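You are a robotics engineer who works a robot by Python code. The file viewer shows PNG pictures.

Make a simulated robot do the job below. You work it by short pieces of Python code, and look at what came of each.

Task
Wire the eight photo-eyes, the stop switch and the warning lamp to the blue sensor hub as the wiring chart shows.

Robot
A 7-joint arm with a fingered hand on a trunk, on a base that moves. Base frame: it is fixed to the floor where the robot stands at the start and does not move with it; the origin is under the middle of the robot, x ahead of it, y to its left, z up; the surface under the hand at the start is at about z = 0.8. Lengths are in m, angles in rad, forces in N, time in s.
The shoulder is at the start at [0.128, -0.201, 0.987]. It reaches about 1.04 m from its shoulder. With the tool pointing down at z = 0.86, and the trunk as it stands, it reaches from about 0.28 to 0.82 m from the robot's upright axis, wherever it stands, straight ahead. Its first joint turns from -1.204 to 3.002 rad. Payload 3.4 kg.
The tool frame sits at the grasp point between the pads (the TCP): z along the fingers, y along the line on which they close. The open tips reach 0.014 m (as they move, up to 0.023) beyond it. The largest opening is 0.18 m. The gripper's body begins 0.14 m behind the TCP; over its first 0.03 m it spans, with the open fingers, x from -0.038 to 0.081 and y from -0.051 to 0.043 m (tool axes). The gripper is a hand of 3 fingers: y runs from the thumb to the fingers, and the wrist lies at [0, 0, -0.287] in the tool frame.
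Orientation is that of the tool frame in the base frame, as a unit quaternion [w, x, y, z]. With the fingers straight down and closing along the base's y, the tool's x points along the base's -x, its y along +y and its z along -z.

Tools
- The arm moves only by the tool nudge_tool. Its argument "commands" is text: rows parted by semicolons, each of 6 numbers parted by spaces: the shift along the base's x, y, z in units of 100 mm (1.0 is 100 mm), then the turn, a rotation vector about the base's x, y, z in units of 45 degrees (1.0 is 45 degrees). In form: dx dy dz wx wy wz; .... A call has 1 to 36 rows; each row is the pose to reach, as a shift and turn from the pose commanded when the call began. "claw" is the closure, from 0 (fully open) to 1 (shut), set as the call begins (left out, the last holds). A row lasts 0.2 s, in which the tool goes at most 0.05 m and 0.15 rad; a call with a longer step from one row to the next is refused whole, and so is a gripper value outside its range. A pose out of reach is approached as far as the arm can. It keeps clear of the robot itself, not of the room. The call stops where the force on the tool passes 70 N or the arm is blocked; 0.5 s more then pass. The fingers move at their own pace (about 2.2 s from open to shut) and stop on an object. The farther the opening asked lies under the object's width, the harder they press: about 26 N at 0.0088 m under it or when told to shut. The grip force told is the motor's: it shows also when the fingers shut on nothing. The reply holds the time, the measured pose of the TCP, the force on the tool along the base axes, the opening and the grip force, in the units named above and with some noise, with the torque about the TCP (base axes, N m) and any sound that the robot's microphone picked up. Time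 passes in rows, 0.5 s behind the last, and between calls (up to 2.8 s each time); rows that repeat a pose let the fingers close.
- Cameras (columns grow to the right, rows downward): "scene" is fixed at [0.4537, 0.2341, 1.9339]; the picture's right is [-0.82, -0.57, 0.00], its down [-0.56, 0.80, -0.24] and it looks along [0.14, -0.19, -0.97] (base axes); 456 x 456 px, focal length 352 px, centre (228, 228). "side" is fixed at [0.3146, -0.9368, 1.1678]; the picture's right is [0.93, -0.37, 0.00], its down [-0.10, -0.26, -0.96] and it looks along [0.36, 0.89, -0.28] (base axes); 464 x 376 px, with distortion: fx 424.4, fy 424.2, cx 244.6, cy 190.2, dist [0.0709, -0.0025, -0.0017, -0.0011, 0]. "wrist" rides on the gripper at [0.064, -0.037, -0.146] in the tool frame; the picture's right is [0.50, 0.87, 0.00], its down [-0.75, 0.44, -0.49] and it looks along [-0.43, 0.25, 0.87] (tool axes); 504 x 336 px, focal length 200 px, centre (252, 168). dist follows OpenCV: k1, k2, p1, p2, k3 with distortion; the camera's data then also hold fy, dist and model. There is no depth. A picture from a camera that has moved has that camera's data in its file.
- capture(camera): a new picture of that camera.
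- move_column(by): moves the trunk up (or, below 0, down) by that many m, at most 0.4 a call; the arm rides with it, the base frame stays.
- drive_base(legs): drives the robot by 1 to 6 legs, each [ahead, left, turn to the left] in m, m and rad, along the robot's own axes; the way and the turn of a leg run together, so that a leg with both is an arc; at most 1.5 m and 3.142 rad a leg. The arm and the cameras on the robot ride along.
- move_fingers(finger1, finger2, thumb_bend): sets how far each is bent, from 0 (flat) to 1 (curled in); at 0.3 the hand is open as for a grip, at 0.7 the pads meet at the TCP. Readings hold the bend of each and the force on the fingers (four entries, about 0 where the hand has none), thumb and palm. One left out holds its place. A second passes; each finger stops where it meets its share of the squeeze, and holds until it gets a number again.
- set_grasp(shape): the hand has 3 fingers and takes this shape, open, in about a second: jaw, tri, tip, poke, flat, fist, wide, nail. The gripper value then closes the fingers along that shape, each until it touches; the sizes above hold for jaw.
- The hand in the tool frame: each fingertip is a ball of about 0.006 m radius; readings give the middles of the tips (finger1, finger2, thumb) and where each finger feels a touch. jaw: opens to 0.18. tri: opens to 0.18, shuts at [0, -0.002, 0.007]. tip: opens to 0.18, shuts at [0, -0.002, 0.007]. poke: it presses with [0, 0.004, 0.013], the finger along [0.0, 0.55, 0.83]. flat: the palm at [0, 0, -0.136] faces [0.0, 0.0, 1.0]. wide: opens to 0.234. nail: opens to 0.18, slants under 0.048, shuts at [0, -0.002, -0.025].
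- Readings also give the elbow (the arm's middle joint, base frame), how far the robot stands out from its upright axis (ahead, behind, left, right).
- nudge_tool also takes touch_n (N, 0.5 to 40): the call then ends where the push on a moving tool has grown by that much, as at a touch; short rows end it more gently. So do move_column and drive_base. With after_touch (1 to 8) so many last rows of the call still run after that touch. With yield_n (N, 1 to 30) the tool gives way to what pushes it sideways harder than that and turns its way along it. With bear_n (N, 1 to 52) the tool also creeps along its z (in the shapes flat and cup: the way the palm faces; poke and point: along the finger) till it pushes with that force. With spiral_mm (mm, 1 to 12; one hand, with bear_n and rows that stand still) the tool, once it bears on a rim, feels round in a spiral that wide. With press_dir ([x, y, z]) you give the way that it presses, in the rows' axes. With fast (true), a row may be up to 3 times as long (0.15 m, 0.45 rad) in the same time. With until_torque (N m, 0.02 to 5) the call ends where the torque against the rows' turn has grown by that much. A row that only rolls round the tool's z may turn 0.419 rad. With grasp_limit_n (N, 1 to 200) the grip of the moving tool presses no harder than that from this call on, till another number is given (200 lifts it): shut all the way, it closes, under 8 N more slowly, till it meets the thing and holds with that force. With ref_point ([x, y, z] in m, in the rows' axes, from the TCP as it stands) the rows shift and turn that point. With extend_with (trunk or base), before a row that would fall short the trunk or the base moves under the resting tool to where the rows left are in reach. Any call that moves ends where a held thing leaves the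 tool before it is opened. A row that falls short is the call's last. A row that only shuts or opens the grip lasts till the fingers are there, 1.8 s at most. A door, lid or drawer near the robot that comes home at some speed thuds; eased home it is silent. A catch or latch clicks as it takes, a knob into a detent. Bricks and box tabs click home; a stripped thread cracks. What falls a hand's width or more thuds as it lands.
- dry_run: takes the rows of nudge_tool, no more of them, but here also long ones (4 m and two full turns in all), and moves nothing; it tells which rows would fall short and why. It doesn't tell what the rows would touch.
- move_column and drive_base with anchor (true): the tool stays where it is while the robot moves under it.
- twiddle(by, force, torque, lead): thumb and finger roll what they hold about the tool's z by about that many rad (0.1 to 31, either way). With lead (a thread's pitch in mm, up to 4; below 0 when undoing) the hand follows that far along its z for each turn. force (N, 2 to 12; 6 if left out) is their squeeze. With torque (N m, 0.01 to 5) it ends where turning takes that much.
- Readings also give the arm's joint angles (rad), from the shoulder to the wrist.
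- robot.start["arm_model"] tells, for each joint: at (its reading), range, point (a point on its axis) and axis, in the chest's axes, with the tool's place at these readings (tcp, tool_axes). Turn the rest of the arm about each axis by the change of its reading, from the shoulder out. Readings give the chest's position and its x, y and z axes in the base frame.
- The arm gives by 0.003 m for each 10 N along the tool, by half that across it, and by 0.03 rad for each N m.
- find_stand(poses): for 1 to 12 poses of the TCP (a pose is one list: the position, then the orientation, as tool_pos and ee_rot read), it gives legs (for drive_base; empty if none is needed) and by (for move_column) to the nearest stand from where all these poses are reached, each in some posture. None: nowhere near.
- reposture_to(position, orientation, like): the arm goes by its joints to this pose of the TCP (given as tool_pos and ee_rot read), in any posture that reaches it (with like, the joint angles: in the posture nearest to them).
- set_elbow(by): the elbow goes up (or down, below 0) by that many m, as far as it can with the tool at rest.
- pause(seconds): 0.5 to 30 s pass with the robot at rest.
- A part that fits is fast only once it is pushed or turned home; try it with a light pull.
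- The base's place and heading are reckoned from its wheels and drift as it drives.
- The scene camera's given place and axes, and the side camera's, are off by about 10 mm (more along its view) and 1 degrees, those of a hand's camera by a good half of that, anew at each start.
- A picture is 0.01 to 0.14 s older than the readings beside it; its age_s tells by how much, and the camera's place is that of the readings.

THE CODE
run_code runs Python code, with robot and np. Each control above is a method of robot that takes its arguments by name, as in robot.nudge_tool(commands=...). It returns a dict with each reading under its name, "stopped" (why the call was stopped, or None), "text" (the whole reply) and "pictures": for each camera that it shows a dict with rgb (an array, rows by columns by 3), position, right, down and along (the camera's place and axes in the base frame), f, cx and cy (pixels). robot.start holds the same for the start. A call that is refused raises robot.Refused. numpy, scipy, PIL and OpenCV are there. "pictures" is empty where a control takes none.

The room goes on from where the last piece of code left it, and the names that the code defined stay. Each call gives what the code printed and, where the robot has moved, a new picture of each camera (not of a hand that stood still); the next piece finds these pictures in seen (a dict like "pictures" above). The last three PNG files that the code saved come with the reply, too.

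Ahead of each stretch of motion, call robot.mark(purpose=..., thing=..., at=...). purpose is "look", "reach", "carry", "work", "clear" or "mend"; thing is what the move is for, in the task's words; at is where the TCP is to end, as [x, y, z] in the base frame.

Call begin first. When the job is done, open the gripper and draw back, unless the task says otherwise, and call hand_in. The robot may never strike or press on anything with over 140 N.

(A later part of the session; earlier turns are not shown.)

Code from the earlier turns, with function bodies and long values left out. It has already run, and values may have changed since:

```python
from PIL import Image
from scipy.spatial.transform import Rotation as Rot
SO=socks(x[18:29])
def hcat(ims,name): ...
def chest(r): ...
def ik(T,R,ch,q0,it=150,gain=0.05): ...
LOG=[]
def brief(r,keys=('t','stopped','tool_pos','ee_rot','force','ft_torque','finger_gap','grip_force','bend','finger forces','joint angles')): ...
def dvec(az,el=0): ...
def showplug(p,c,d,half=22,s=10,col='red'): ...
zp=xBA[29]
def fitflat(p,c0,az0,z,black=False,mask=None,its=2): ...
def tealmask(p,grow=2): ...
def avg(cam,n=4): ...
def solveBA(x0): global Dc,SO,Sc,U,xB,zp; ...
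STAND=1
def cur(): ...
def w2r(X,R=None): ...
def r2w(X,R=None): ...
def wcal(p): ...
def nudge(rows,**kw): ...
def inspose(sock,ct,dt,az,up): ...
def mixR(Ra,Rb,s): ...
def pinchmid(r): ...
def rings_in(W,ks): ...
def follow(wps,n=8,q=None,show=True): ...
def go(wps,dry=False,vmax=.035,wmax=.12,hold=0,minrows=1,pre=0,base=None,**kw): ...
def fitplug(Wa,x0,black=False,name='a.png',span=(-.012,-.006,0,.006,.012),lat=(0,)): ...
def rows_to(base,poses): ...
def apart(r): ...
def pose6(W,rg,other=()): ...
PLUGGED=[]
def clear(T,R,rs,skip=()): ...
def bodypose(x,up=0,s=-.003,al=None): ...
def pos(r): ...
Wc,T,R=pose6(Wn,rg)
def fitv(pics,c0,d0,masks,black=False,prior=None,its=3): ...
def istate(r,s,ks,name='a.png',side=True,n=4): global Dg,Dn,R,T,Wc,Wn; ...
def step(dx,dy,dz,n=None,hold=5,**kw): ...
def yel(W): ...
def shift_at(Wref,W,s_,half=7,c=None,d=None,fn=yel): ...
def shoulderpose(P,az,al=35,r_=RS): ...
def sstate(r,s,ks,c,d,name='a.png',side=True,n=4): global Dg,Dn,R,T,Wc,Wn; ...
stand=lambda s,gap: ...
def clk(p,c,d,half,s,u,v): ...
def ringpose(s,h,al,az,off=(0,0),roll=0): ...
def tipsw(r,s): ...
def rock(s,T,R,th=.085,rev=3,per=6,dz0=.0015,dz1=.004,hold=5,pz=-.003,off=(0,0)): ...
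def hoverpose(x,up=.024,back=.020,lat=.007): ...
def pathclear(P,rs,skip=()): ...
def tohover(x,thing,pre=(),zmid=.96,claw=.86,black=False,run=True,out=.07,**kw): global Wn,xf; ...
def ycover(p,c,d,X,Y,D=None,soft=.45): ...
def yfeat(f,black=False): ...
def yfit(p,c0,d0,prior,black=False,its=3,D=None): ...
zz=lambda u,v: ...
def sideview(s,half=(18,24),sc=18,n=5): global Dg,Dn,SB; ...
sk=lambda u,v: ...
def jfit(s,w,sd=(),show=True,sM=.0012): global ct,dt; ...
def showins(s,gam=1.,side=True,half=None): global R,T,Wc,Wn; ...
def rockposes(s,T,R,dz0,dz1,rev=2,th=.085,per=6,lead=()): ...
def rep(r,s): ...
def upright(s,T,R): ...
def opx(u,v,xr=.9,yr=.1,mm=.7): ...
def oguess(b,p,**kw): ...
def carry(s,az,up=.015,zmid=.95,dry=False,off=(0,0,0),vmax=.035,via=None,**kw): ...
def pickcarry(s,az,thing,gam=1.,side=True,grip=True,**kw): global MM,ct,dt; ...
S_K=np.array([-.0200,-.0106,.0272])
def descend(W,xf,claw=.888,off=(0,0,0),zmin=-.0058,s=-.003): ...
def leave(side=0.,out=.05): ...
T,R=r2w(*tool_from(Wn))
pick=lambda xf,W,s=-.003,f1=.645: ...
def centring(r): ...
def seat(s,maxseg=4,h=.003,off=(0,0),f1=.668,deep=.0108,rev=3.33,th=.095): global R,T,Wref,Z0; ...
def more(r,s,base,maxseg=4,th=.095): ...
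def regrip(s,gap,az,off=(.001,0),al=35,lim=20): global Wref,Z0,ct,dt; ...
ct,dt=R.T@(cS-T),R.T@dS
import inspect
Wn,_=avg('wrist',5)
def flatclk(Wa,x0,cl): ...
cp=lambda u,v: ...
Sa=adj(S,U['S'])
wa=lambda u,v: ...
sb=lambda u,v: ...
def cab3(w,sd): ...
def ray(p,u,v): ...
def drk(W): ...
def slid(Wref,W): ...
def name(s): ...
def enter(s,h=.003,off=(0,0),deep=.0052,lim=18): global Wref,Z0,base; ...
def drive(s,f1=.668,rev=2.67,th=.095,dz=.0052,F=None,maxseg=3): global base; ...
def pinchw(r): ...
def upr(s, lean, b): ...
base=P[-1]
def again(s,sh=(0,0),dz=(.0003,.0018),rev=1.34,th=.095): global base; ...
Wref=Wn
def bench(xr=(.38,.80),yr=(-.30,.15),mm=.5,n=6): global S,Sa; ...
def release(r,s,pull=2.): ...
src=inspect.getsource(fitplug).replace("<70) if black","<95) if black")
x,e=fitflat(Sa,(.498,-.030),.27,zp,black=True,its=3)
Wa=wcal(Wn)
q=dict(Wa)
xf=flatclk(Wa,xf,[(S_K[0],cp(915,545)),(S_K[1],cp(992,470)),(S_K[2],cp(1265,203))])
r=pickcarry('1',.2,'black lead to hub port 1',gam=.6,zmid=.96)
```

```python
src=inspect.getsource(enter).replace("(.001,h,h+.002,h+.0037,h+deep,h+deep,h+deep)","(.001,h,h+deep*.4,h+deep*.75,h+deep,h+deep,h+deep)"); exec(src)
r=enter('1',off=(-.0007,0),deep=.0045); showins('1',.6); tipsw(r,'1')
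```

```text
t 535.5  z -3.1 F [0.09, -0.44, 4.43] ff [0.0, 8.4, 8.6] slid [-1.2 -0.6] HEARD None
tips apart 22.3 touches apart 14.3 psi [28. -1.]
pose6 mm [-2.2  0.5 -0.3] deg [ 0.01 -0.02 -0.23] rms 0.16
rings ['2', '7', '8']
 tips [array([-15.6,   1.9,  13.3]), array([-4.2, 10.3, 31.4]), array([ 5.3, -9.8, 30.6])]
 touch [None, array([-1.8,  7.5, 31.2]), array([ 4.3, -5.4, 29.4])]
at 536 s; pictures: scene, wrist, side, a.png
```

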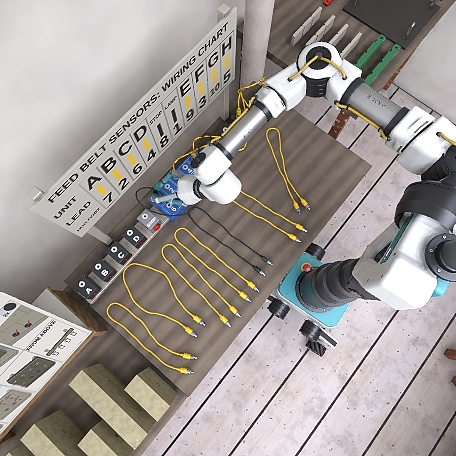

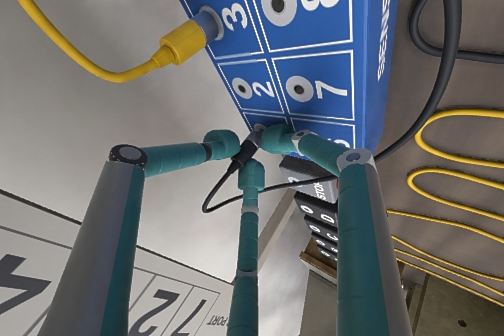

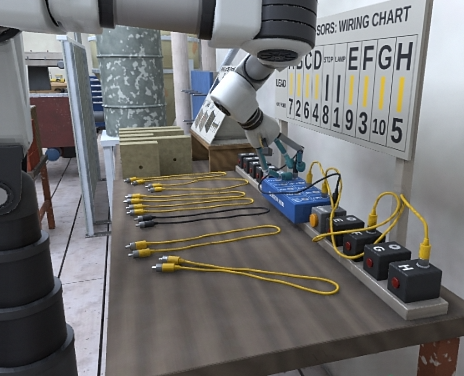

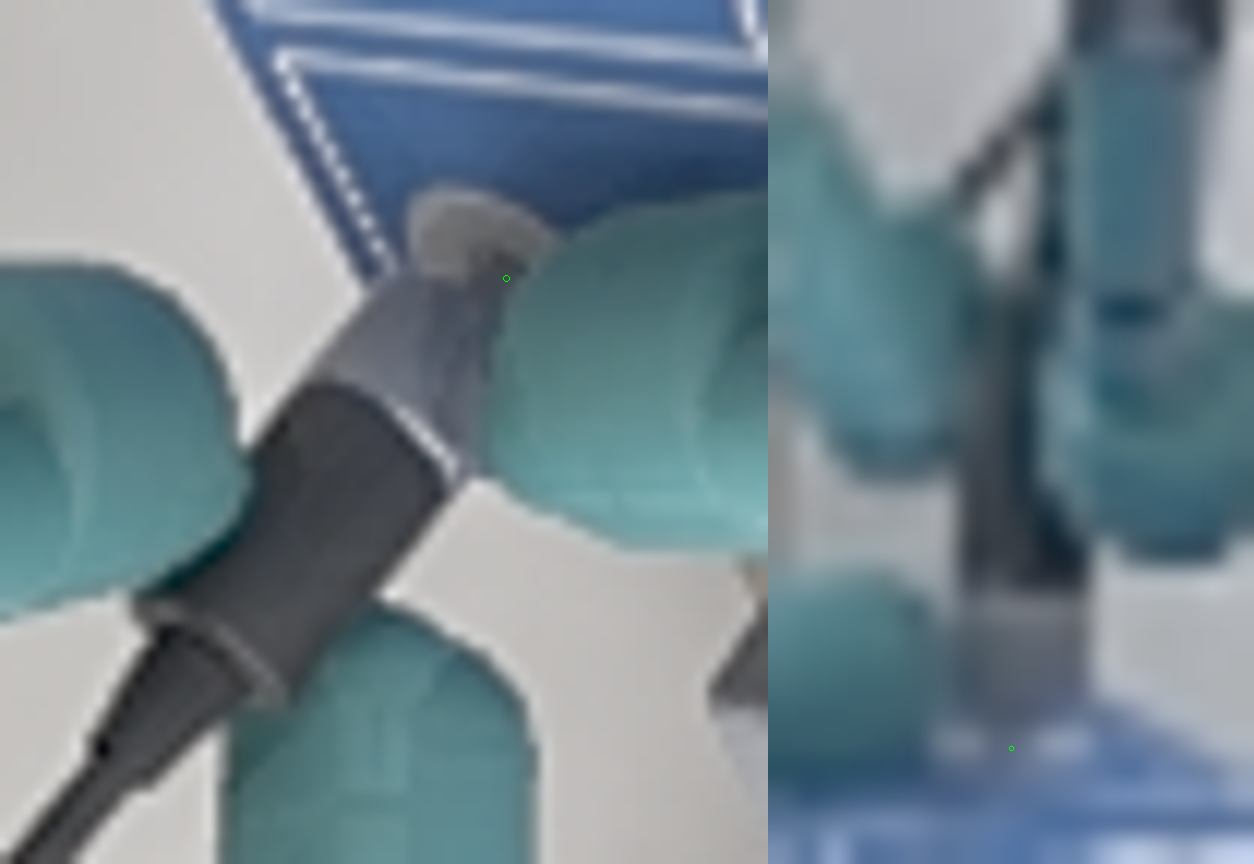

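```python
def drive(s,f1=.668,rev=3,th=.11,dz=.0062,k=.8,tight=True):
    global base,Wref
    r=LOG[-1]; F=np.array(r['mean force']); m=pinchw(r)-SO[s]; print('pinch at',np.round(m*1e3,1)); Wref=Wn
    if f1:
        r=robot.move_fingers(finger1=f1,**(dict(finger2=.81,thumb_bend=.81) if tight else {})); LOG.append(r); apart(r); print(r['finger forces'],r['force'])
        if min(r['finger forces'][1],r['finger forces'][4])<5: print('WEAK'); return r
    b=upr(s,m*[k,k,1],base); d0=np.clip((4.8-F[2])*.0008,0,.002)
    P=rockposes(s,*b,d0,d0+dz,rev=rev,th=th); P+=[P[-1]]*2
    r=nudge(rows_to(base,P),touch_n=9); base=P[-1]; rep(r,s); apart(r); return r
r=drive('1',tight=False)
```

```text
pinch at [ 1.3  1.  30.3]
tips apart 22.3 touches apart 14.3 psi [11.  1.]
[0.9, 8.3, 0.0, 0.1, 8.8, 0.0] [-0.7, -0.7, 5.1]
t 540.8  z -6.9 F [0.05, -1.63, 6.52] ff [0.0, 8.2, 8.9] slid [-1.8 -1. ] HEARD None
tips apart 22.6 touches apart 14.1 psi [ 24. -15.]
at 541 s; pictures: scene, wrist, side
```

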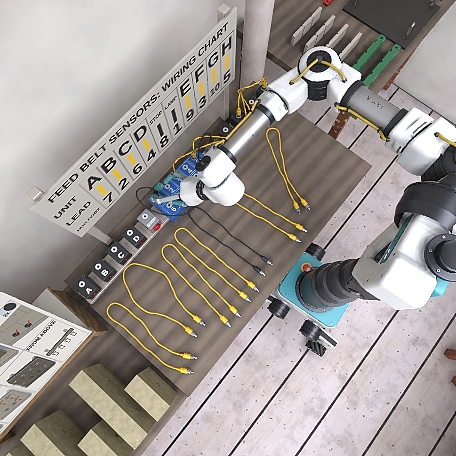

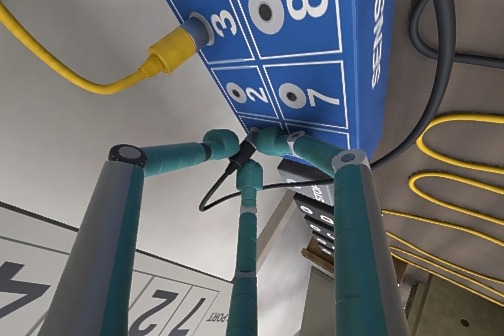

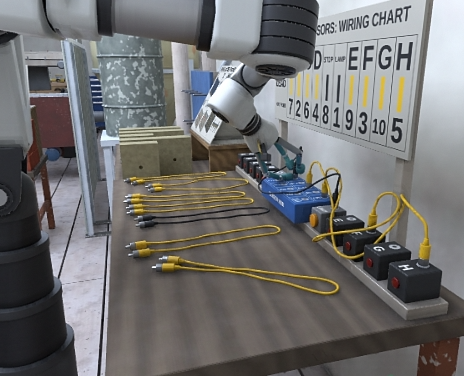

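```python
import io,contextlib
def state(s,n=3):
    global Wn,Wc,T,R
    Wn,_=avg('wrist',n)
    with contextlib.redirect_stdout(io.StringIO()):
        rg=rings_in(Wn,[k for k in sorted(SO,key=lambda k:np.linalg.norm(SO[k]-SO[s]))[:8] if k not in PLUGGED and k!=s and np.linalg.norm(SO[k]-SO[s])<.16]); Wc,T,R=pose6(Wn,rg)
    r=LOG[-1]; m=pinchw(r)-SO[s]; print('pinch',np.round(m*1e3,1),'f1 tip',np.round((T+R@np.array(r['fingertips'][0])-SO[s])*1e3,1),'rings',len(rg)); return m
m=state('1')
r=again('1',(0,-.0012),dz=(0,.002),rev=2,th=.12); m=state('1')
```

```text
pinch [ 0.4  0.2 25.4] f1 tip [-12.2   1.2  10.7] rings 3
t 544.3  z -11.0 F [-1.93, -1.18, 5.95] ff [2.2, 7.7, 7.9] slid [-4.4 -1.9] HEARD snap
tips apart 21.0 touches apart 14.4 psi [36. 38.]
pinch [ 1.5  1.2 22.7] f1 tip [-14.1   1.3   8.6] rings 3
at 544 s; pictures: scene, wrist, side
```

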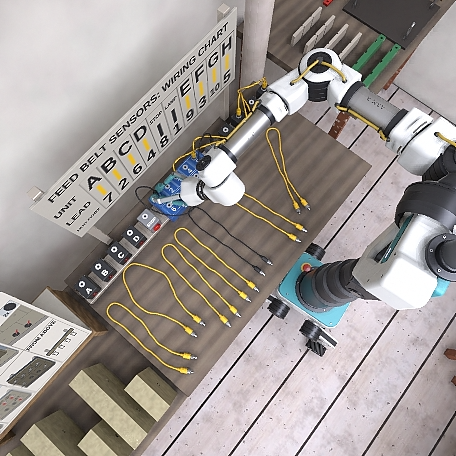

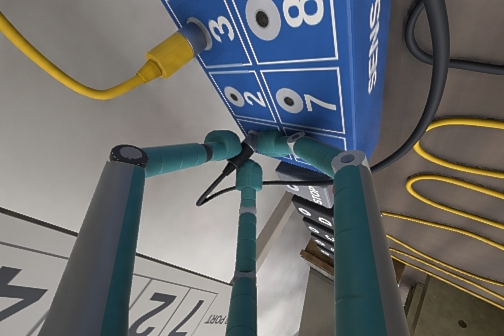

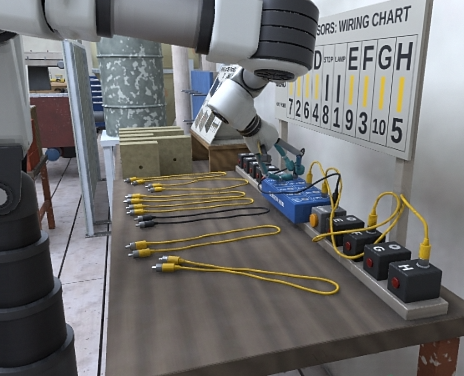

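```python
r=release(r,'1'); print(PLUGGED)
print(U['st'],STAND,len(xB))
```

```text
pull: F [-1.71, -0.4, -4.97] rose 2.5 HEARD None None [0.0, 7.4, 0.1, 0.1, 7.8, 0.0]
['5', 'H', 'F', '3', 'LAMP', '1']
[[0.     0.     0.    ]
 [0.0005 0.0015 0.0018]] 1 73
at 546 s; pictures: scene, wrist, side
```

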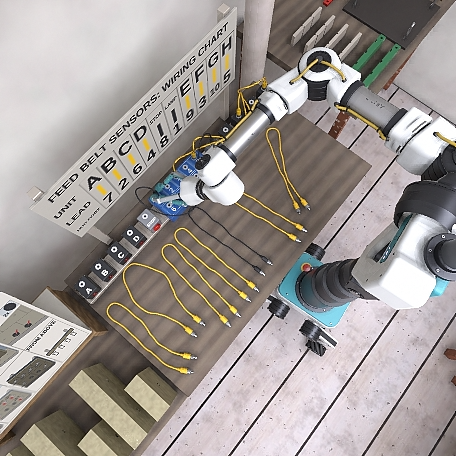

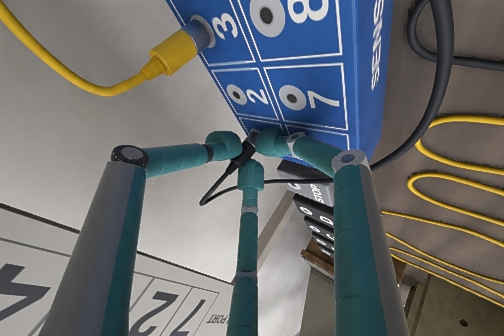

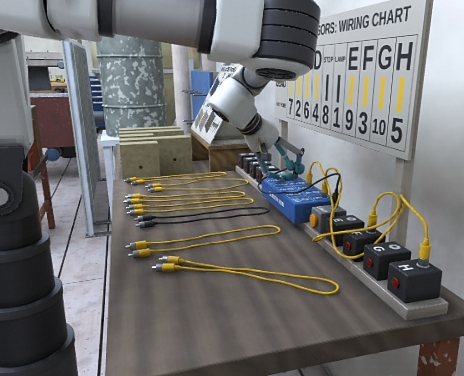

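```python
CT,DT=np.array([.0005,-.003,.0062]),np.array([.7075,.19,.681]); DT/=np.linalg.norm(DT)
r=LOG[-1]; ch0=chest(r); b0=np.array(r['robot x, y, heading'])
def chest_at(b):
    Rz=Rot.from_euler('z',b[2]-b0[2]).as_matrix(); return np.r_[b[:2],0]+Rz@(ch0[0]-np.r_[b0[:2],0]),Rz@ch0[1]
PL={10:(0.445,0.019,-0.06),11:(0.446,0.061,-0.06),12:(0.435,0.114,-0.15),13:(0.439,0.157,-0.17),14:(0.439,0.211,-0.25),15:(0.446,0.253,-0.27),16:(0.518,0.299,-0.03),17:(0.520,0.342,-0.09),18:(0.480,0.407,0.35),19:(0.463,0.446,0.37)}
qp=[1.314,0.098,-1.812,1.103,-1.131,1.808,1.824]; qi=[1.777,0.262,-2.025,1.497,-1.887,0.974,2.306]
for b in[(.16,.33,.3),(.15,.38,0),(.15,.32,0),(.16,.28,.3),(.16,.36,.15)]:
    ch=chest_at(np.array(b)); o=[]
    for k,x in PL.items():
        q,e,m=ik(*bodypose(np.array(x)),ch,qp,it=80); o.append('%d:%.2f'%(k,m.min() if e<2e-3 else -e))
    o2=[]
    for s in['A','B','C','D','STOP','6','2','7','8','4']:
        q,e,m=ik(*inspose(SO[s],CT,DT,.15 if s.isdigit() else -.1,-.005),ch,qi,it=80); o2.append('%s:%.2f'%(s,m.min() if e<2e-3 else -e))
    print(b,' '.join(o),'\n      ',' '.join(o2))
for s in['2','4']:
    for az in(-.5,-.3,-.1,.1,.3,.5,.7):
        print(s,az,[c for c in clear(*inspose(SO[s],CT,DT,az,-.008),[.016,.012,.012],skip=['hub'])][:3])
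```

```text
(0.16, 0.33, 0.3) 10:0.38 11:0.41 12:0.50 13:0.53 14:0.61 15:0.64 16:0.48 17:0.52 18:0.41 19:0.41 
       A:0.20 B:0.20 C:0.22 D:0.25 STOP:0.29 6:0.49 2:0.72 7:0.57 8:0.65 4:0.69
(0.15, 0.38, 0) 10:0.28 11:0.31 12:0.37 13:0.41 14:0.47 15:0.50 16:0.37 17:0.40 18:0.31 19:0.30 
       A:0.27 B:0.27 C:0.30 D:0.35 STOP:0.42 6:0.76 2:0.87 7:0.83 8:0.86 4:0.88
(0.15, 0.32, 0) 10:0.32 11:0.35 12:0.42 13:0.45 14:0.52 15:0.55 16:0.38 17:0.40 18:0.27 19:0.23 
       A:0.28 B:0.27 C:0.27 D:0.29 STOP:0.35 6:0.67 2:0.87 7:0.72 8:0.79 4:0.87
(0.16, 0.28, 0.3) 10:0.42 11:0.45 12:0.53 13:0.57 14:0.65 15:0.68 16:0.50 17:0.53 18:0.39 19:0.38 
       A:0.21 B:0.19 C:0.20 D:0.22 STOP:0.26 6:0.42 2:0.63 7:0.47 8:0.54 4:0.77
(0.16, 0.36, 0.15) 10:0.32 11:0.35 12:0.42 13:0.46 14:0.53 15:0.57 16:0.43 17:0.46 18:0.37 19:0.37 
       A:0.23 B:0.23 C:0.25 D:0.29 STOP:0.35 6:0.61 2:0.84 7:0.69 8:0.76 4:0.83
2 -0.5 [('plug1', (9, 26)), ('plug3', (16, 47)), ('chart', (43, 36))]
2 -0.3 [('plug1', (10, 26)), ('plug3', (12, 49)), ('chart', (51, 36))]
2 -0.1 [('plug3', (7, 49)), ('plug1', (12, 25)), ('chart', (58, 36))]
2 0.1 [('plug3', (2, 50)), ('plug1', (14, 25)), ('chart', (59, 58))]
2 0.3 [('plug3', (-1, 50)), ('plug1', (16, 23)), ('chart', (50, 58))]
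2 0.5 [('plug3', (0, 50)), ('plug1', (17, 22)), ('chart', (41, 59))]
2 0.7 [('plug3', (4, 50)), ('plug1', (18, 22)), ('chart', (31, 60))]
4 -0.5 [('plug3', (9, 26)), ('plug5', (16, 47)), ('chart', (43, 36))]
4 -0.3 [('plug3', (10, 26)), ('plug5', (12, 49)), ('chart', (51, 36))]
4 -0.1 [('plug5', (7, 49)), ('plug3', (12, 25)), ('chart', (58, 36))]
4 0.1 [('plug5', (2, 50)), ('plug3', (14, 25)), ('plugLAMP', (52, 58))]
4 0.3 [('plug5', (-1, 50)), ('plug3', (16, 23)), ('plugLAMP', (49, 58))]
4 0.5 [('plug5', (0, 50)), ('plug3', (17, 22)), ('chart', (41, 59))]
4 0.7 [('plug5', (4, 50)), ('plug3', (18, 22)), ('chart', (31, 60))]
at 546 s; pictures: none, as the robot has not moved
```

```python
bN=np.array([.15,.35,.15]); ch=chest_at(bN)
for s,az in[('2',-.3),('4',-.3),('6',-.1),('7',-.3),('8',-.3),('A',.1),('B',.1),('C',.1),('D',.1),('STOP',.1)]:
    q,e,m=ik(*inspose(SO[s],CT,DT,az,-.005),ch,qi,it=80); print(s,az,'%.2f'%m.min(),int(m.argmin()),end='; ')
def legto(b0,b1):
    th=b1[2]-b0[2]; d=Rot.from_euler('z',-b0[2]).as_matrix()[:2,:2]@(b1[:2]-b0[:2])
    V=np.array([[np.sin(th),-(1-np.cos(th))],[1-np.cos(th),np.sin(th)]])/th if abs(th)>1e-6 else np.eye(2); return [*map(float,np.linalg.solve(V,d)),float(th)]
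def before(P,b0,b1):
    Q=Rot.from_euler('z',b0[2]-b1[2]).as_matrix(); return np.r_[b0[:2],0]+Q@(P[0]-np.r_[b1[:2],0]),Q@P[1]
x13=PL[13]; Th,Rh=hoverpose(x13); Tp,Rp=before((Th+[.015,0,.075],Rh),b0,bN); print('\n',Tp,legto(b0,bN))
T,R=r2w(*cur()); b=-R[:,2]*[1,1,0]; b/=np.linalg.norm(b)
wps=leave()+[(np.r_[(T+b*.08)[:2],.965],R),(np.r_[(T+b*.08+(Tp-T-b*.08)*.6)[:2],.955],mixR(R,Rp,.7)),(Tp,Rp)]
d=go(wps,dry=True,vmax=.04,wmax=.135); print(pathclear([(T,R)]+wps,[.02]*3,skip=['1'])); follow(wps)
```

```text
2 -0.3 0.37 4; 4 -0.3 0.50 4; 6 -0.1 0.38 4; 7 -0.3 0.31 4; 8 -0.3 0.36 4; A 0.1 0.31 4; B 0.1 0.32 4; C 0.1 0.37 4; D 0.1 0.43 4; STOP 0.1 0.53 4; 
 [ 0.4714 -0.331   0.9178] [0.0009530244464107458, 0.4314143956344163, 0.153]
22 every row is in reach
('hub', (2, 0))
[0.834 0.052 0.904] [ 1.34  0.34 -1.55  1.7  -2.59  1.1   2.47] e 0.000 worst 0.26 elbow [ 0.57 -0.38  1.16]
[0.813 0.044 0.927] [ 1.35  0.38 -1.52  1.8  -2.58  1.17  2.48] e 0.000 worst 0.27 elbow [ 0.57 -0.39  1.16]
[0.762 0.023 0.965] [ 1.36  0.45 -1.46  2.01 -2.55  1.32  2.51] e 0.000 worst 0.29 elbow [ 0.56 -0.42  1.17]
[ 0.588 -0.189  0.955] [ 1.57  0.87 -1.67  1.79 -1.23  1.47  2.11] e 0.000 worst 0.50 elbow [ 0.49 -0.55  1.24]
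[ 0.471 -0.331  0.918] [ 1.52  1.11 -1.95  1.7  -1.02  1.69  1.87] e 0.000 worst 0.32 elbow [ 0.41 -0.61  1.23]
at 546 s; pictures: scene, wrist, side
```

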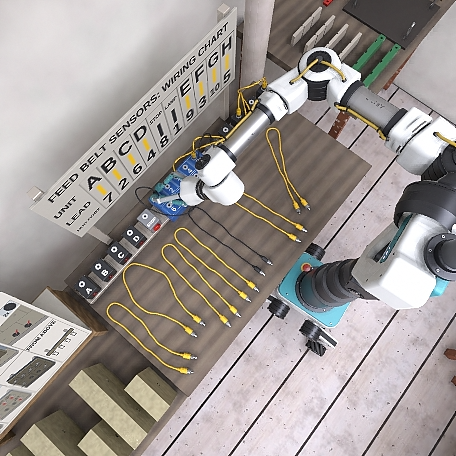

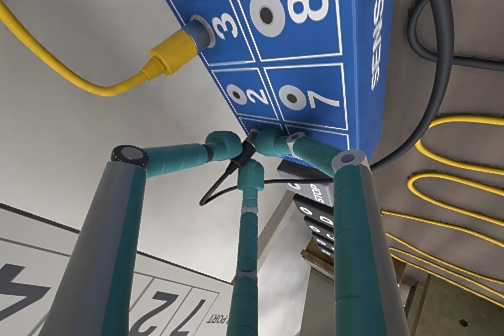

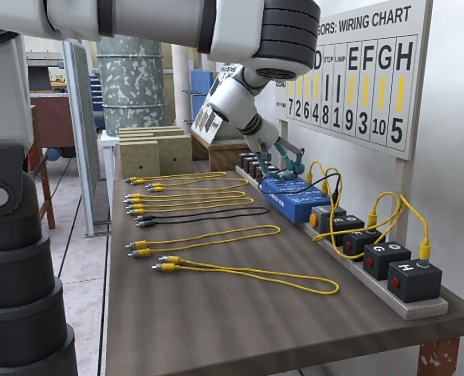

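```python
robot.mark(purpose='clear',thing='plug in hub port 1',at=list(map(float,w2r(Tp))))
r=go(wps,claw=.86,vmax=.04,wmax=.135); brief(r,('t','stopped','force'))
if not r['stopped']:
    robot.mark(purpose='reach',thing='yellow lead for photo-eye D',at=list(map(float,Th+[.015,0,.075])))
    r=robot.drive_base(legs=[legto(np.array(r['robot x, y, heading']),bN)]); LOG.append(r); print(r['text'])
```

```text
rows 22 miss mm [ 0.  -1.5  4.1] deg [ 0.2 -0.3  0. ]
t=550.4; stopped=None; force=[-0.9, 0.2, -0.1]
t: 553.6
tool_pos: [0.4702, 0.1413, 0.9201]
ee_rot: [-0.38, -0.16, 0.9, 0.141]
force: [0.8, -0.7, -0.1]
ft_torque: [-0.02, -0.03, 0.01]
finger_gap: 0.0257
grip_force: 0.1
shape: jaw
bend: [0.65, 0.64, 0.64]
finger forces: [0.0, 0.0, 0.0, 0.1, 0.0, 0.1]
fingertips: [[0.0164, 0.0089, 0.0068], [-0.016, 0.0087, 0.0078], [-0.0003, -0.0186, 0.0069]]
joint angles: [1.372, 1.126, -1.731, 1.717, -1.073, 1.744, 1.939]
elbow: [0.4444, -0.1489, 1.2036]
trunk travel left (down, up): [-0.36, 0.182]
robot x, y, heading: [0.1499, 0.346, 0.149]
stands out: [0.563, 0.286, 0.27, 0.615]
chest position: [0.1628, 0.3406, 1.2538]
chest axes: [[0.9882, 0.1497, -0.0332], [-0.1497, 0.9887, 0.0053], [0.0337, -0.0002, 0.9994]]
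at 554 s; pictures: scene, wrist, side
```

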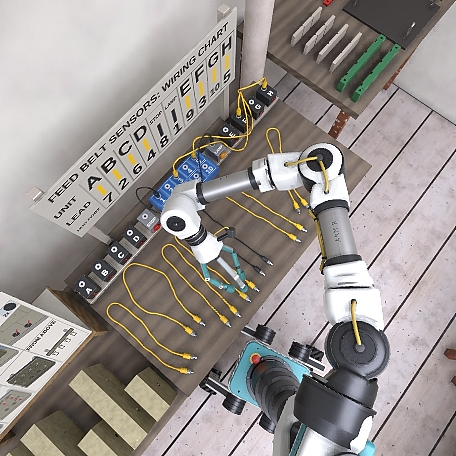

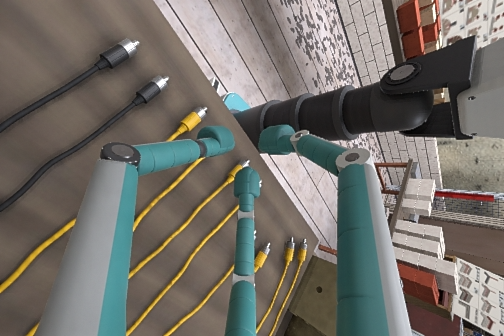

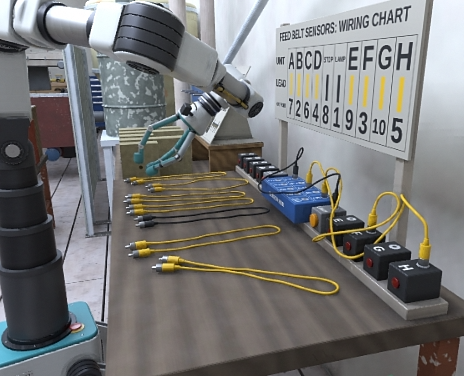

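```python
U['st']=np.r_[U['st'],[U['st'][1]]]; STAND=2
bench((.38,.90),(-.12,.52),.6)
Wn,_=avg('wrist',5); Wa=wcal(Wn); mk=tealmask(Wa); pr=[]
for k in(10,11,12,17,18,19):
    xs,es=fitflat(Sa,PL[k][:2],PL[k][2],zp,black=k<12,its=3)
    xw,ew=fitflat(Wa,xs[:2],xs[2],zp,black=k<12,mask=mk,its=4); print(k,xs,'%.1f'%es,np.round((xw-xs)*[1e3,1e3,57.3],1),'%.1f'%ew); pr.append((xs,xw))
hcat([showplug(Wa,np.r_[xw[:2],zp],dvec(xw[2]),26,6) for xs,xw in pr],'b.png')
```

```text
10 [ 0.4444  0.0191 -0.0393] 1.6 [-0.4 -3.9  1.5] 1.6
11 [ 0.4459  0.0608 -0.0511] 1.5 [ 0.1 -4.1  0.9] 1.5
12 [ 0.4346  0.1136 -0.065 ] 1.5 [-0.5 -4.2 -1.5] 0.9
17 [ 0.517   0.3402 -0.0461] 1.3 [-1.2 -2.7  0.1] 0.9
18 [0.4796 0.4049 0.3627] 1.4 [-2.8 -3.1 -3.3] 1.0
19 [0.4602 0.4425 0.3592] 1.2 [-0.4 -2.2 -3.4] 1.0
at 554 s; pictures: a.png, b.png
```

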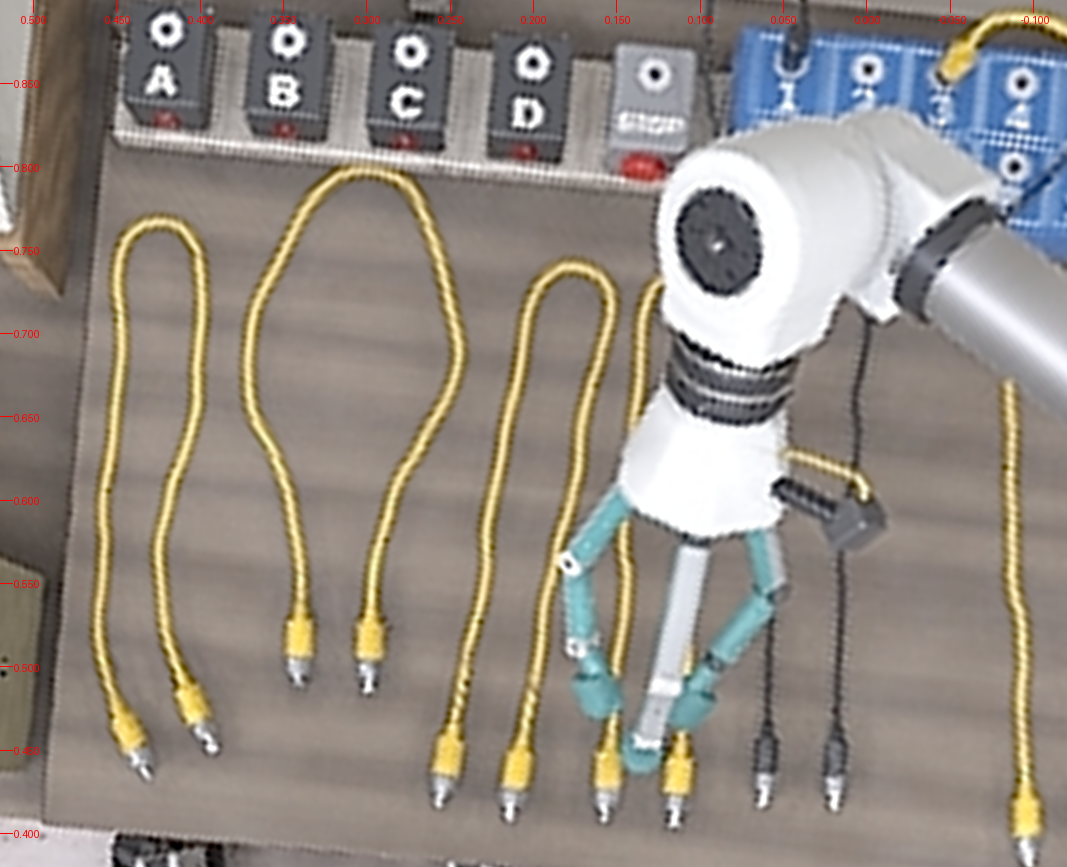

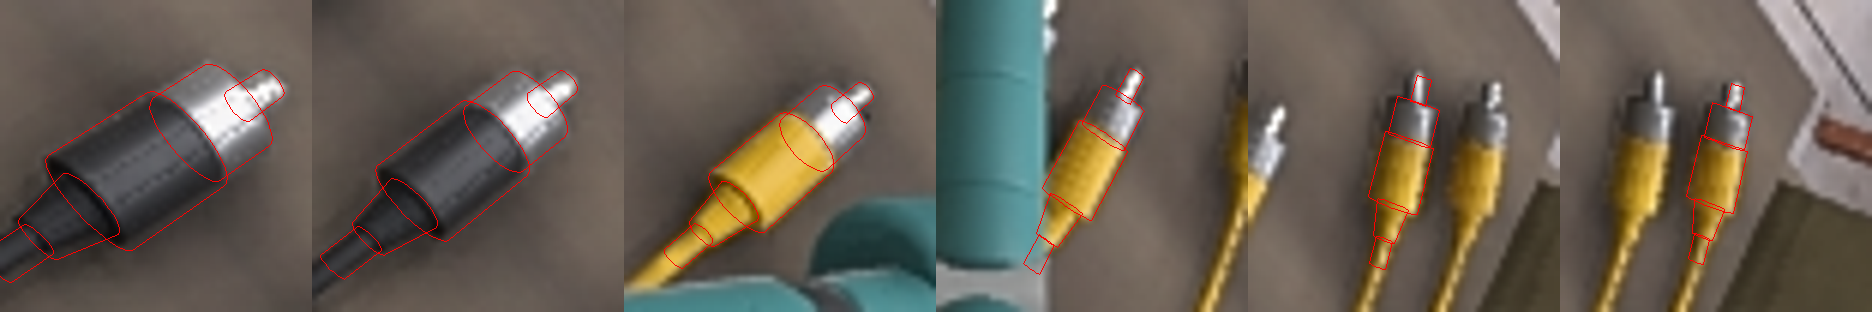

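```python
U['st'][2]+=[.001,.003,0]
x,e=fitflat(Sa,PL[13][:2],-.1,zp,its=3); print(x,e); x=tuple(x)
def hovfit(x,black=False):
    global Wn,xf,Wa
    Wn,_=avg('wrist',3); Wa=wcal(Wn); xf=fitplug(Wa,np.array(x),black=black,span=(-.006,0,.006),lat=(0,),name=None)
    showplug(Wa,np.r_[xf[:2],zp],dvec(xf[2]),40,8).save('a.png')
robot.mark(purpose='reach',thing='yellow lead, plug for photo-eye D',at=list(map(float,w2r(bodypose(x)[0]))))
r=go([hoverpose(x)],vmax=.03); brief(r,('t','stopped','force')); hovfit(x); FN=yel
```

```text
[ 0.4384  0.1563 -0.0386] 1.4227781197968834
rows 5 miss mm [-0.5 -0.2  0.1] deg [-0.   0.2  0.1]
t=555.2; stopped=None; force=[-0.1, 1.2, 0.3]
plug [ 0.4391  0.1539 -0.0897] moved mm [ 0.7 -2.5] deg -2.9 e [np.float64(1.0), np.float64(1.0), np.float64(1.0)]
at 555 s; pictures: scene, wrist, side, a.png
```

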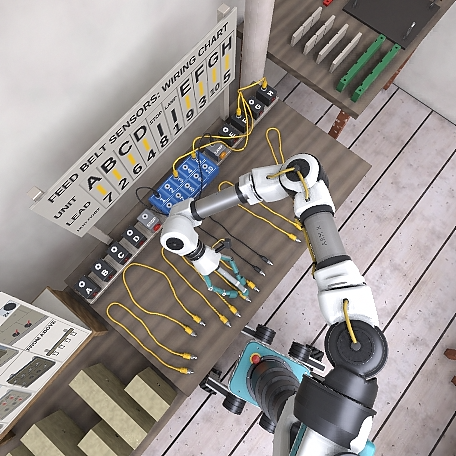

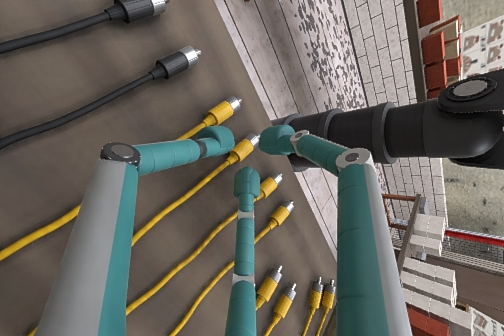

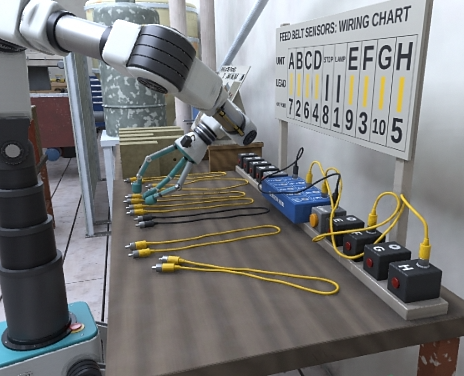

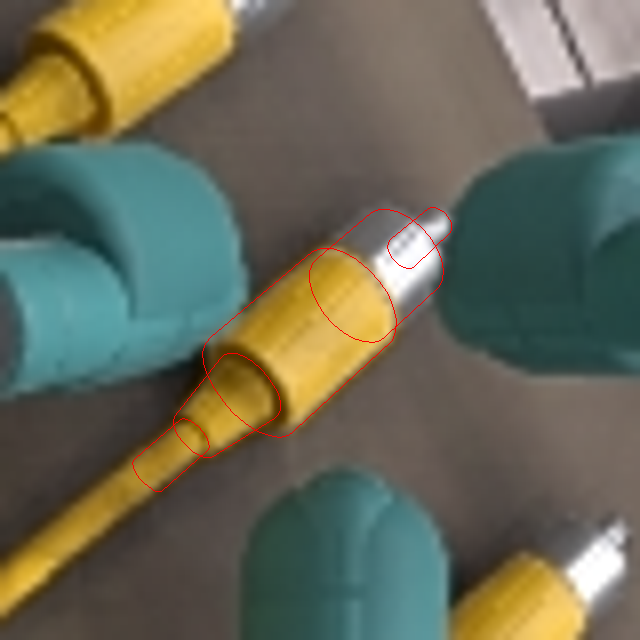

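```python
src=inspect.getsource(pickcarry).replace("dt=DT0.copy(); ct=(t[1]+t[2])/2+dt*.005","dt=DT.copy(); ct=(t[1]+t[2])/2+dt*.004").replace("off=(.002,0,0)","off=(.002,0,-.001)"); exec(src)
r=pickcarry('D',.1,'yellow lead to photo-eye D',zmid=.95)
```

```text
end - plan mm [0.1 2.7 0.7] rows 11  [0.4, -0.7, -1.3] [0.0, 0.0, 0.1, 0.1, 0.1, 0.0]
tips apart 22.8 touches apart 15.2 psi [11. 12.]
[0.0, 8.7, 0.0, 0.0, 8.6, 0.1] [[-0.0098, 0.012, 0.006], [0.0007, -0.0081, 0.004]] [-0.1, 0.1, -0.1]
clear ('bench', (24, 44))
18 every row is in reach
rows 18 miss mm [-2.  -0.1  1.7] deg [ 0.1 -0.2 -0.1]
t=562.9; stopped=None; force=[0.2, 0.6, 0.5]; finger forces=[0.1, 8.8, 0.0, 0.0, 8.7, 0.0]; fingertips=[[0.0169, 0.0102, 0.0069], [-0.0098, 0.012, 0.006], [-0.0001, -0.0066, 0.0047]]
tips apart 21.0 touches apart 14.1 psi [23. 13.]
M [-0.0055  0.002   0.0058]
pose6 mm [-1.2  1.6  1.6] deg [ 0.13  0.   -0.  ] rms 0.12
rings ['D', 'C', 'STOP', 'B']
at 563 s; pictures: scene, wrist, side, a.png
```

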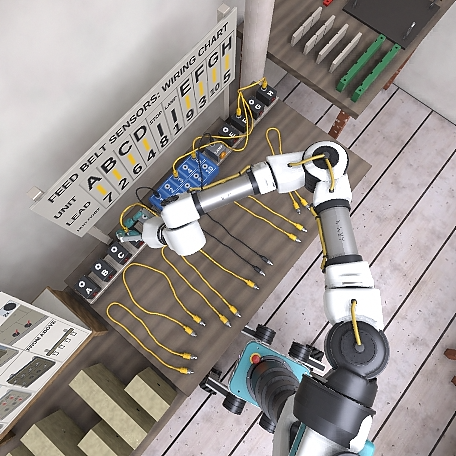

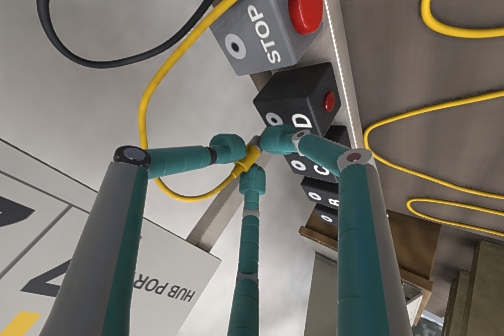

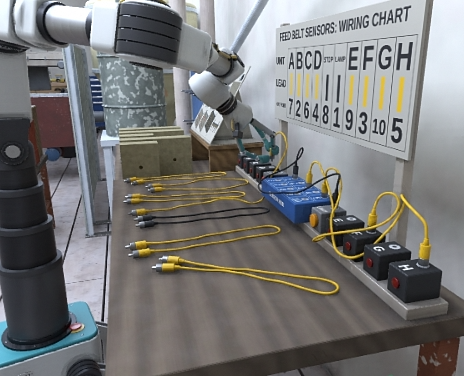

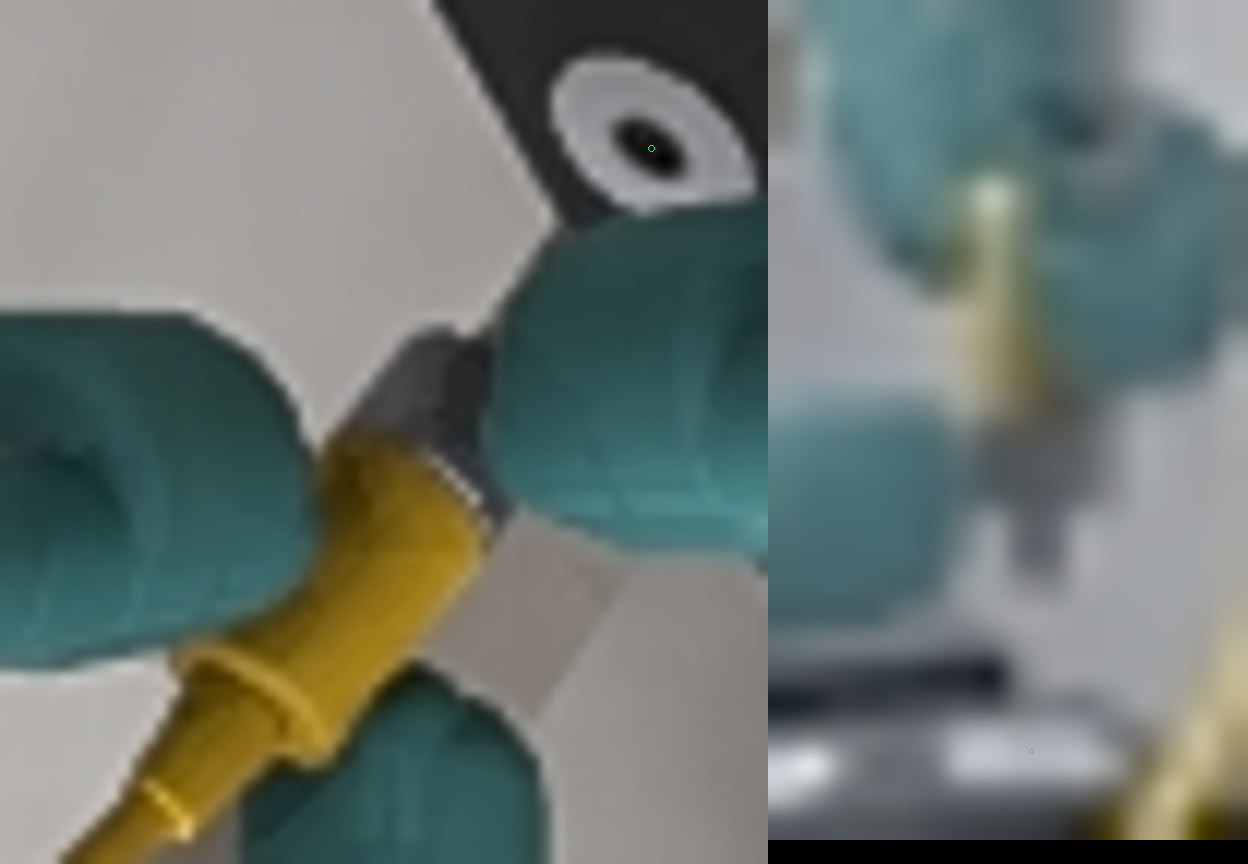

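```python
Wc['rgb']=(255*(Wn['rgb']/255.)**.7).astype(np.uint8)
jfit('D',[(165,812),(250,708),None,(408,492)],[(.010,(1036,412)),(.0215,(1040,503)),(.0272,(1040,565))],show=True); centring(r); print(r['touch'],r['bend'])
```

```text
res [ 1.  -0.3 -0.9 -0.1 -0.2  0.2  0.4 -1.3 -0.4  0.5 -0.7  0.1  0.2  0.   0.2] sd tilt 2.7
ct [-0.0031  0.0014  0.0085] dt [0.7441 0.2063 0.6354] alpha 51 pinch at s -3.4 tip [-0.3  0.4 16.3] top leans [3.3 0.4]
axis beyond the tips line mm 1.7 finger1 gap mm 2.7
[None, [-0.0089, 0.0085, 0.0071], [-0.0027, -0.004, 0.0049]] [0.64, 0.67, 0.67]
at 563 s; pictures: a.png
```

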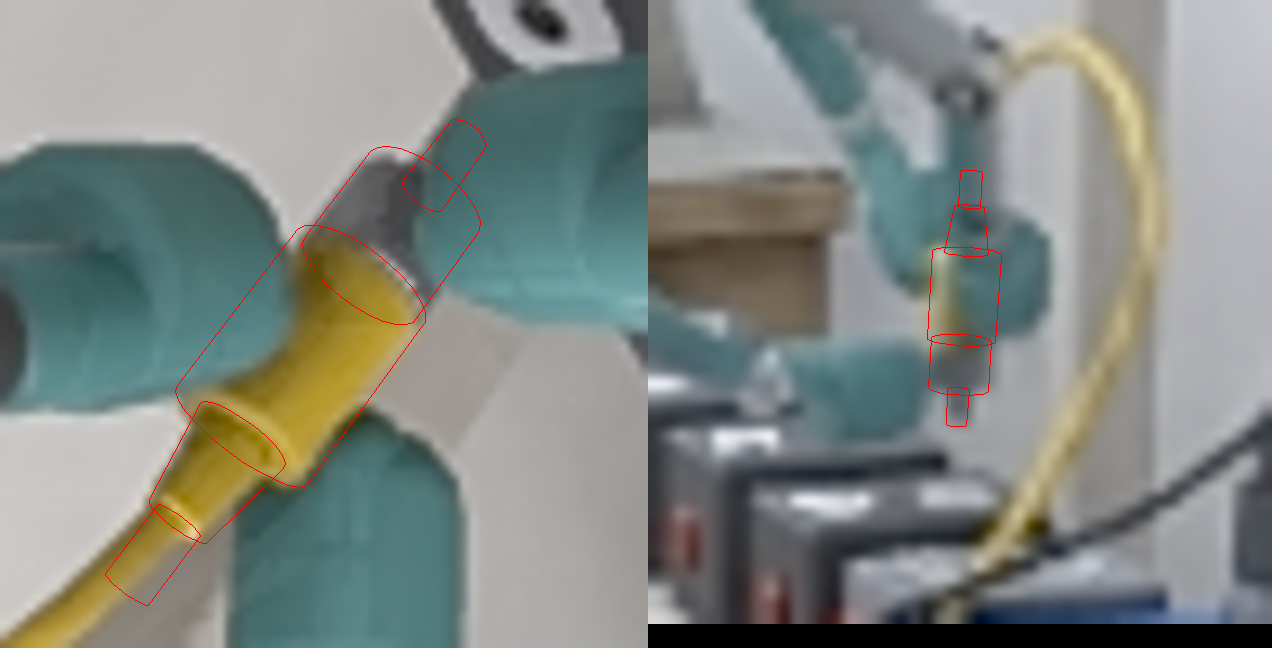

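```python
r=enter('D',off=(-.0009,0),deep=.0042,lim=16); showins('D',.8); tipsw(r,'D')
```

```text
t 565.0  z 0.6 F [-0.39, -1.4, 5.22] ff [0.0, 8.9, 8.8] slid [-1.4 -0.6] HEARD None
tips apart 21.7 touches apart 14.3 psi [ 7. 18.]
pose6 mm [-1.3  1.  -0.2] deg [ 0.09  0.   -0.01] rms 0.07
rings ['C', 'STOP', 'B']
 tips [array([-15.3,  -0.5,  12.8]), array([-2.5, 11.5, 34.3]), array([-0.9, -9.8, 30.9])]
 touch [None, array([-1.6,  7.9, 33.4]), array([-0. , -6.1, 30.8])]
at 565 s; pictures: scene, wrist, side, a.png
```

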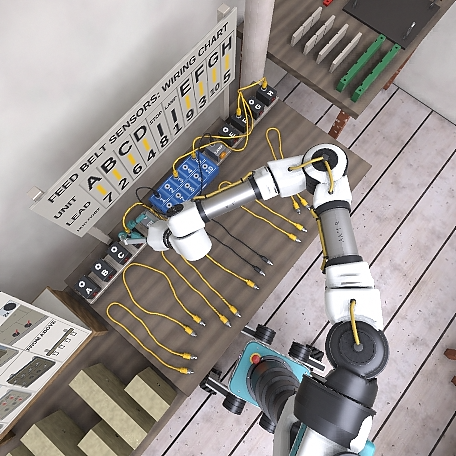

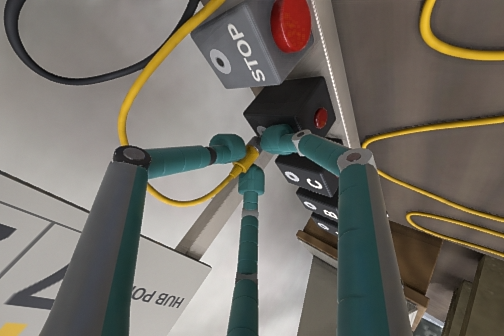

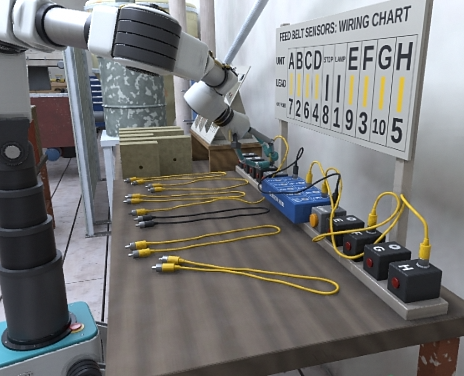

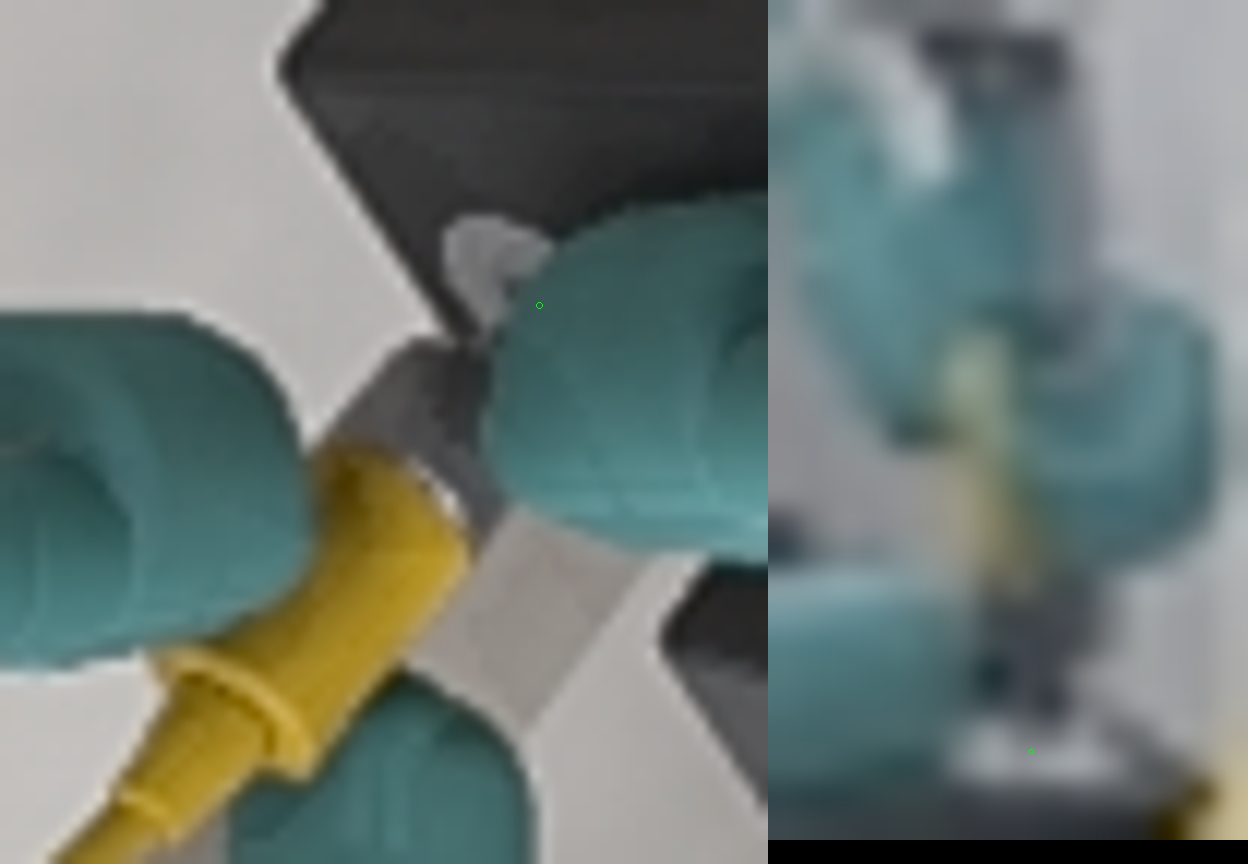

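```python
Wc['rgb']=(255*(Wn['rgb']/255.)**.7).astype(np.uint8); MM=pinchmid(r); c0,d0=ct.copy(),dt.copy()
jfit('D',[(146,820),(232,714),None,(390,502)],[(.010,(1033,578)),(.0215,(1036,660)),(.0272,(1037,712))],show=True); centring(r)
print(np.round((base[0]-SO['D'])*1e3,1),np.round((T-SO['D'])*1e3,1),r['ft_torque'])
```

```text
res [ 0.8 -0.4 -1.   0.3  0.2  0.   0.1 -1.7 -0.1  0.5 -0.2  0.8 -0.1 -0.1 -0.1] sd tilt 2.6
ct [-0.0039  0.0005  0.0074] dt [0.7273 0.2169 0.6511] alpha 49 pinch at s -2.0 tip [0.5 0.4 0.3] top leans [-1.2 -1.3]
axis beyond the tips line mm 1.5 finger1 gap mm 3.1
[-8.2 -4.3 28.9] [-7.4 -3.9 31.9] [0.04, -0.02, 0.0]
at 565 s; pictures: a.png
```

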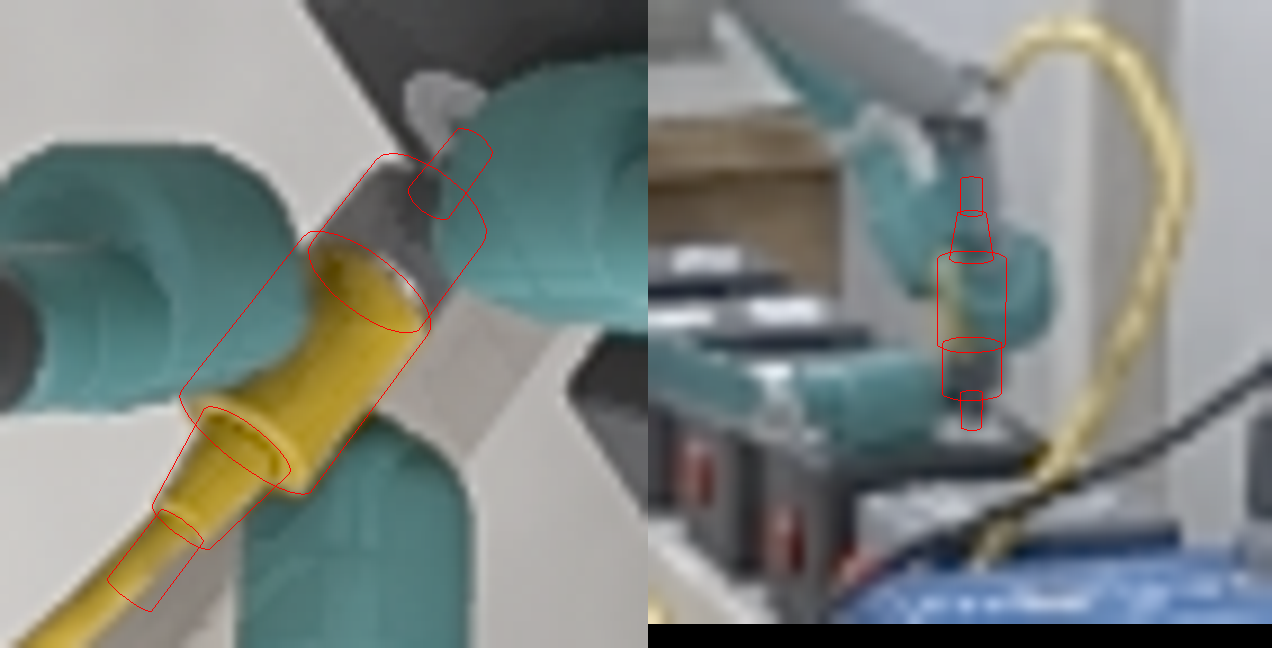

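```python
def retry(s,sh,up=.0052,end=.0003,gam=.8):
    global base,Wref
    Tb,Rb=base; sh=np.r_[sh,0]; Wref=Wn
    P=[(Tb+sh*.2+[0,0,up*.65],Rb),(Tb+sh+[0,0,up],Rb),(Tb+sh+[0,0,up*.85],Rb),(Tb+sh+[0,0,up*.55],Rb),(Tb+sh+[0,0,up*.25],Rb)]+[(Tb+sh+[0,0,end],Rb)]*3
    r=nudge(rows_to(base,P),touch_n=7.5); base=P[-1]; rep(r,s); apart(r); showins(s,gam); tipsw(r,s); return r
r=retry('D',(-.0007,-.0014))
```

```text
t 566.8  z -1.1 F [-0.92, -0.68, 5.47] ff [0.1, 8.9, 8.5] slid [-0.8 -0.7] HEARD None
tips apart 23.0 touches apart 14.0 psi [-0.  5.]
pose6 mm [-0.5 -0.4  0.5] deg [ 0.13 -0.01 -0.05] rms 0.05
rings ['C', 'STOP', 'B']
 tips [array([-15.3,  -2.9,  12.3]), array([-0.8, 10.5, 33.7]), array([ -0.9, -12.2,  30.4])]
 touch [None, array([-0.4,  5.4, 33.6]), array([-1. , -8.3, 30.7])]
at 567 s; pictures: scene, wrist, side, a.png
```

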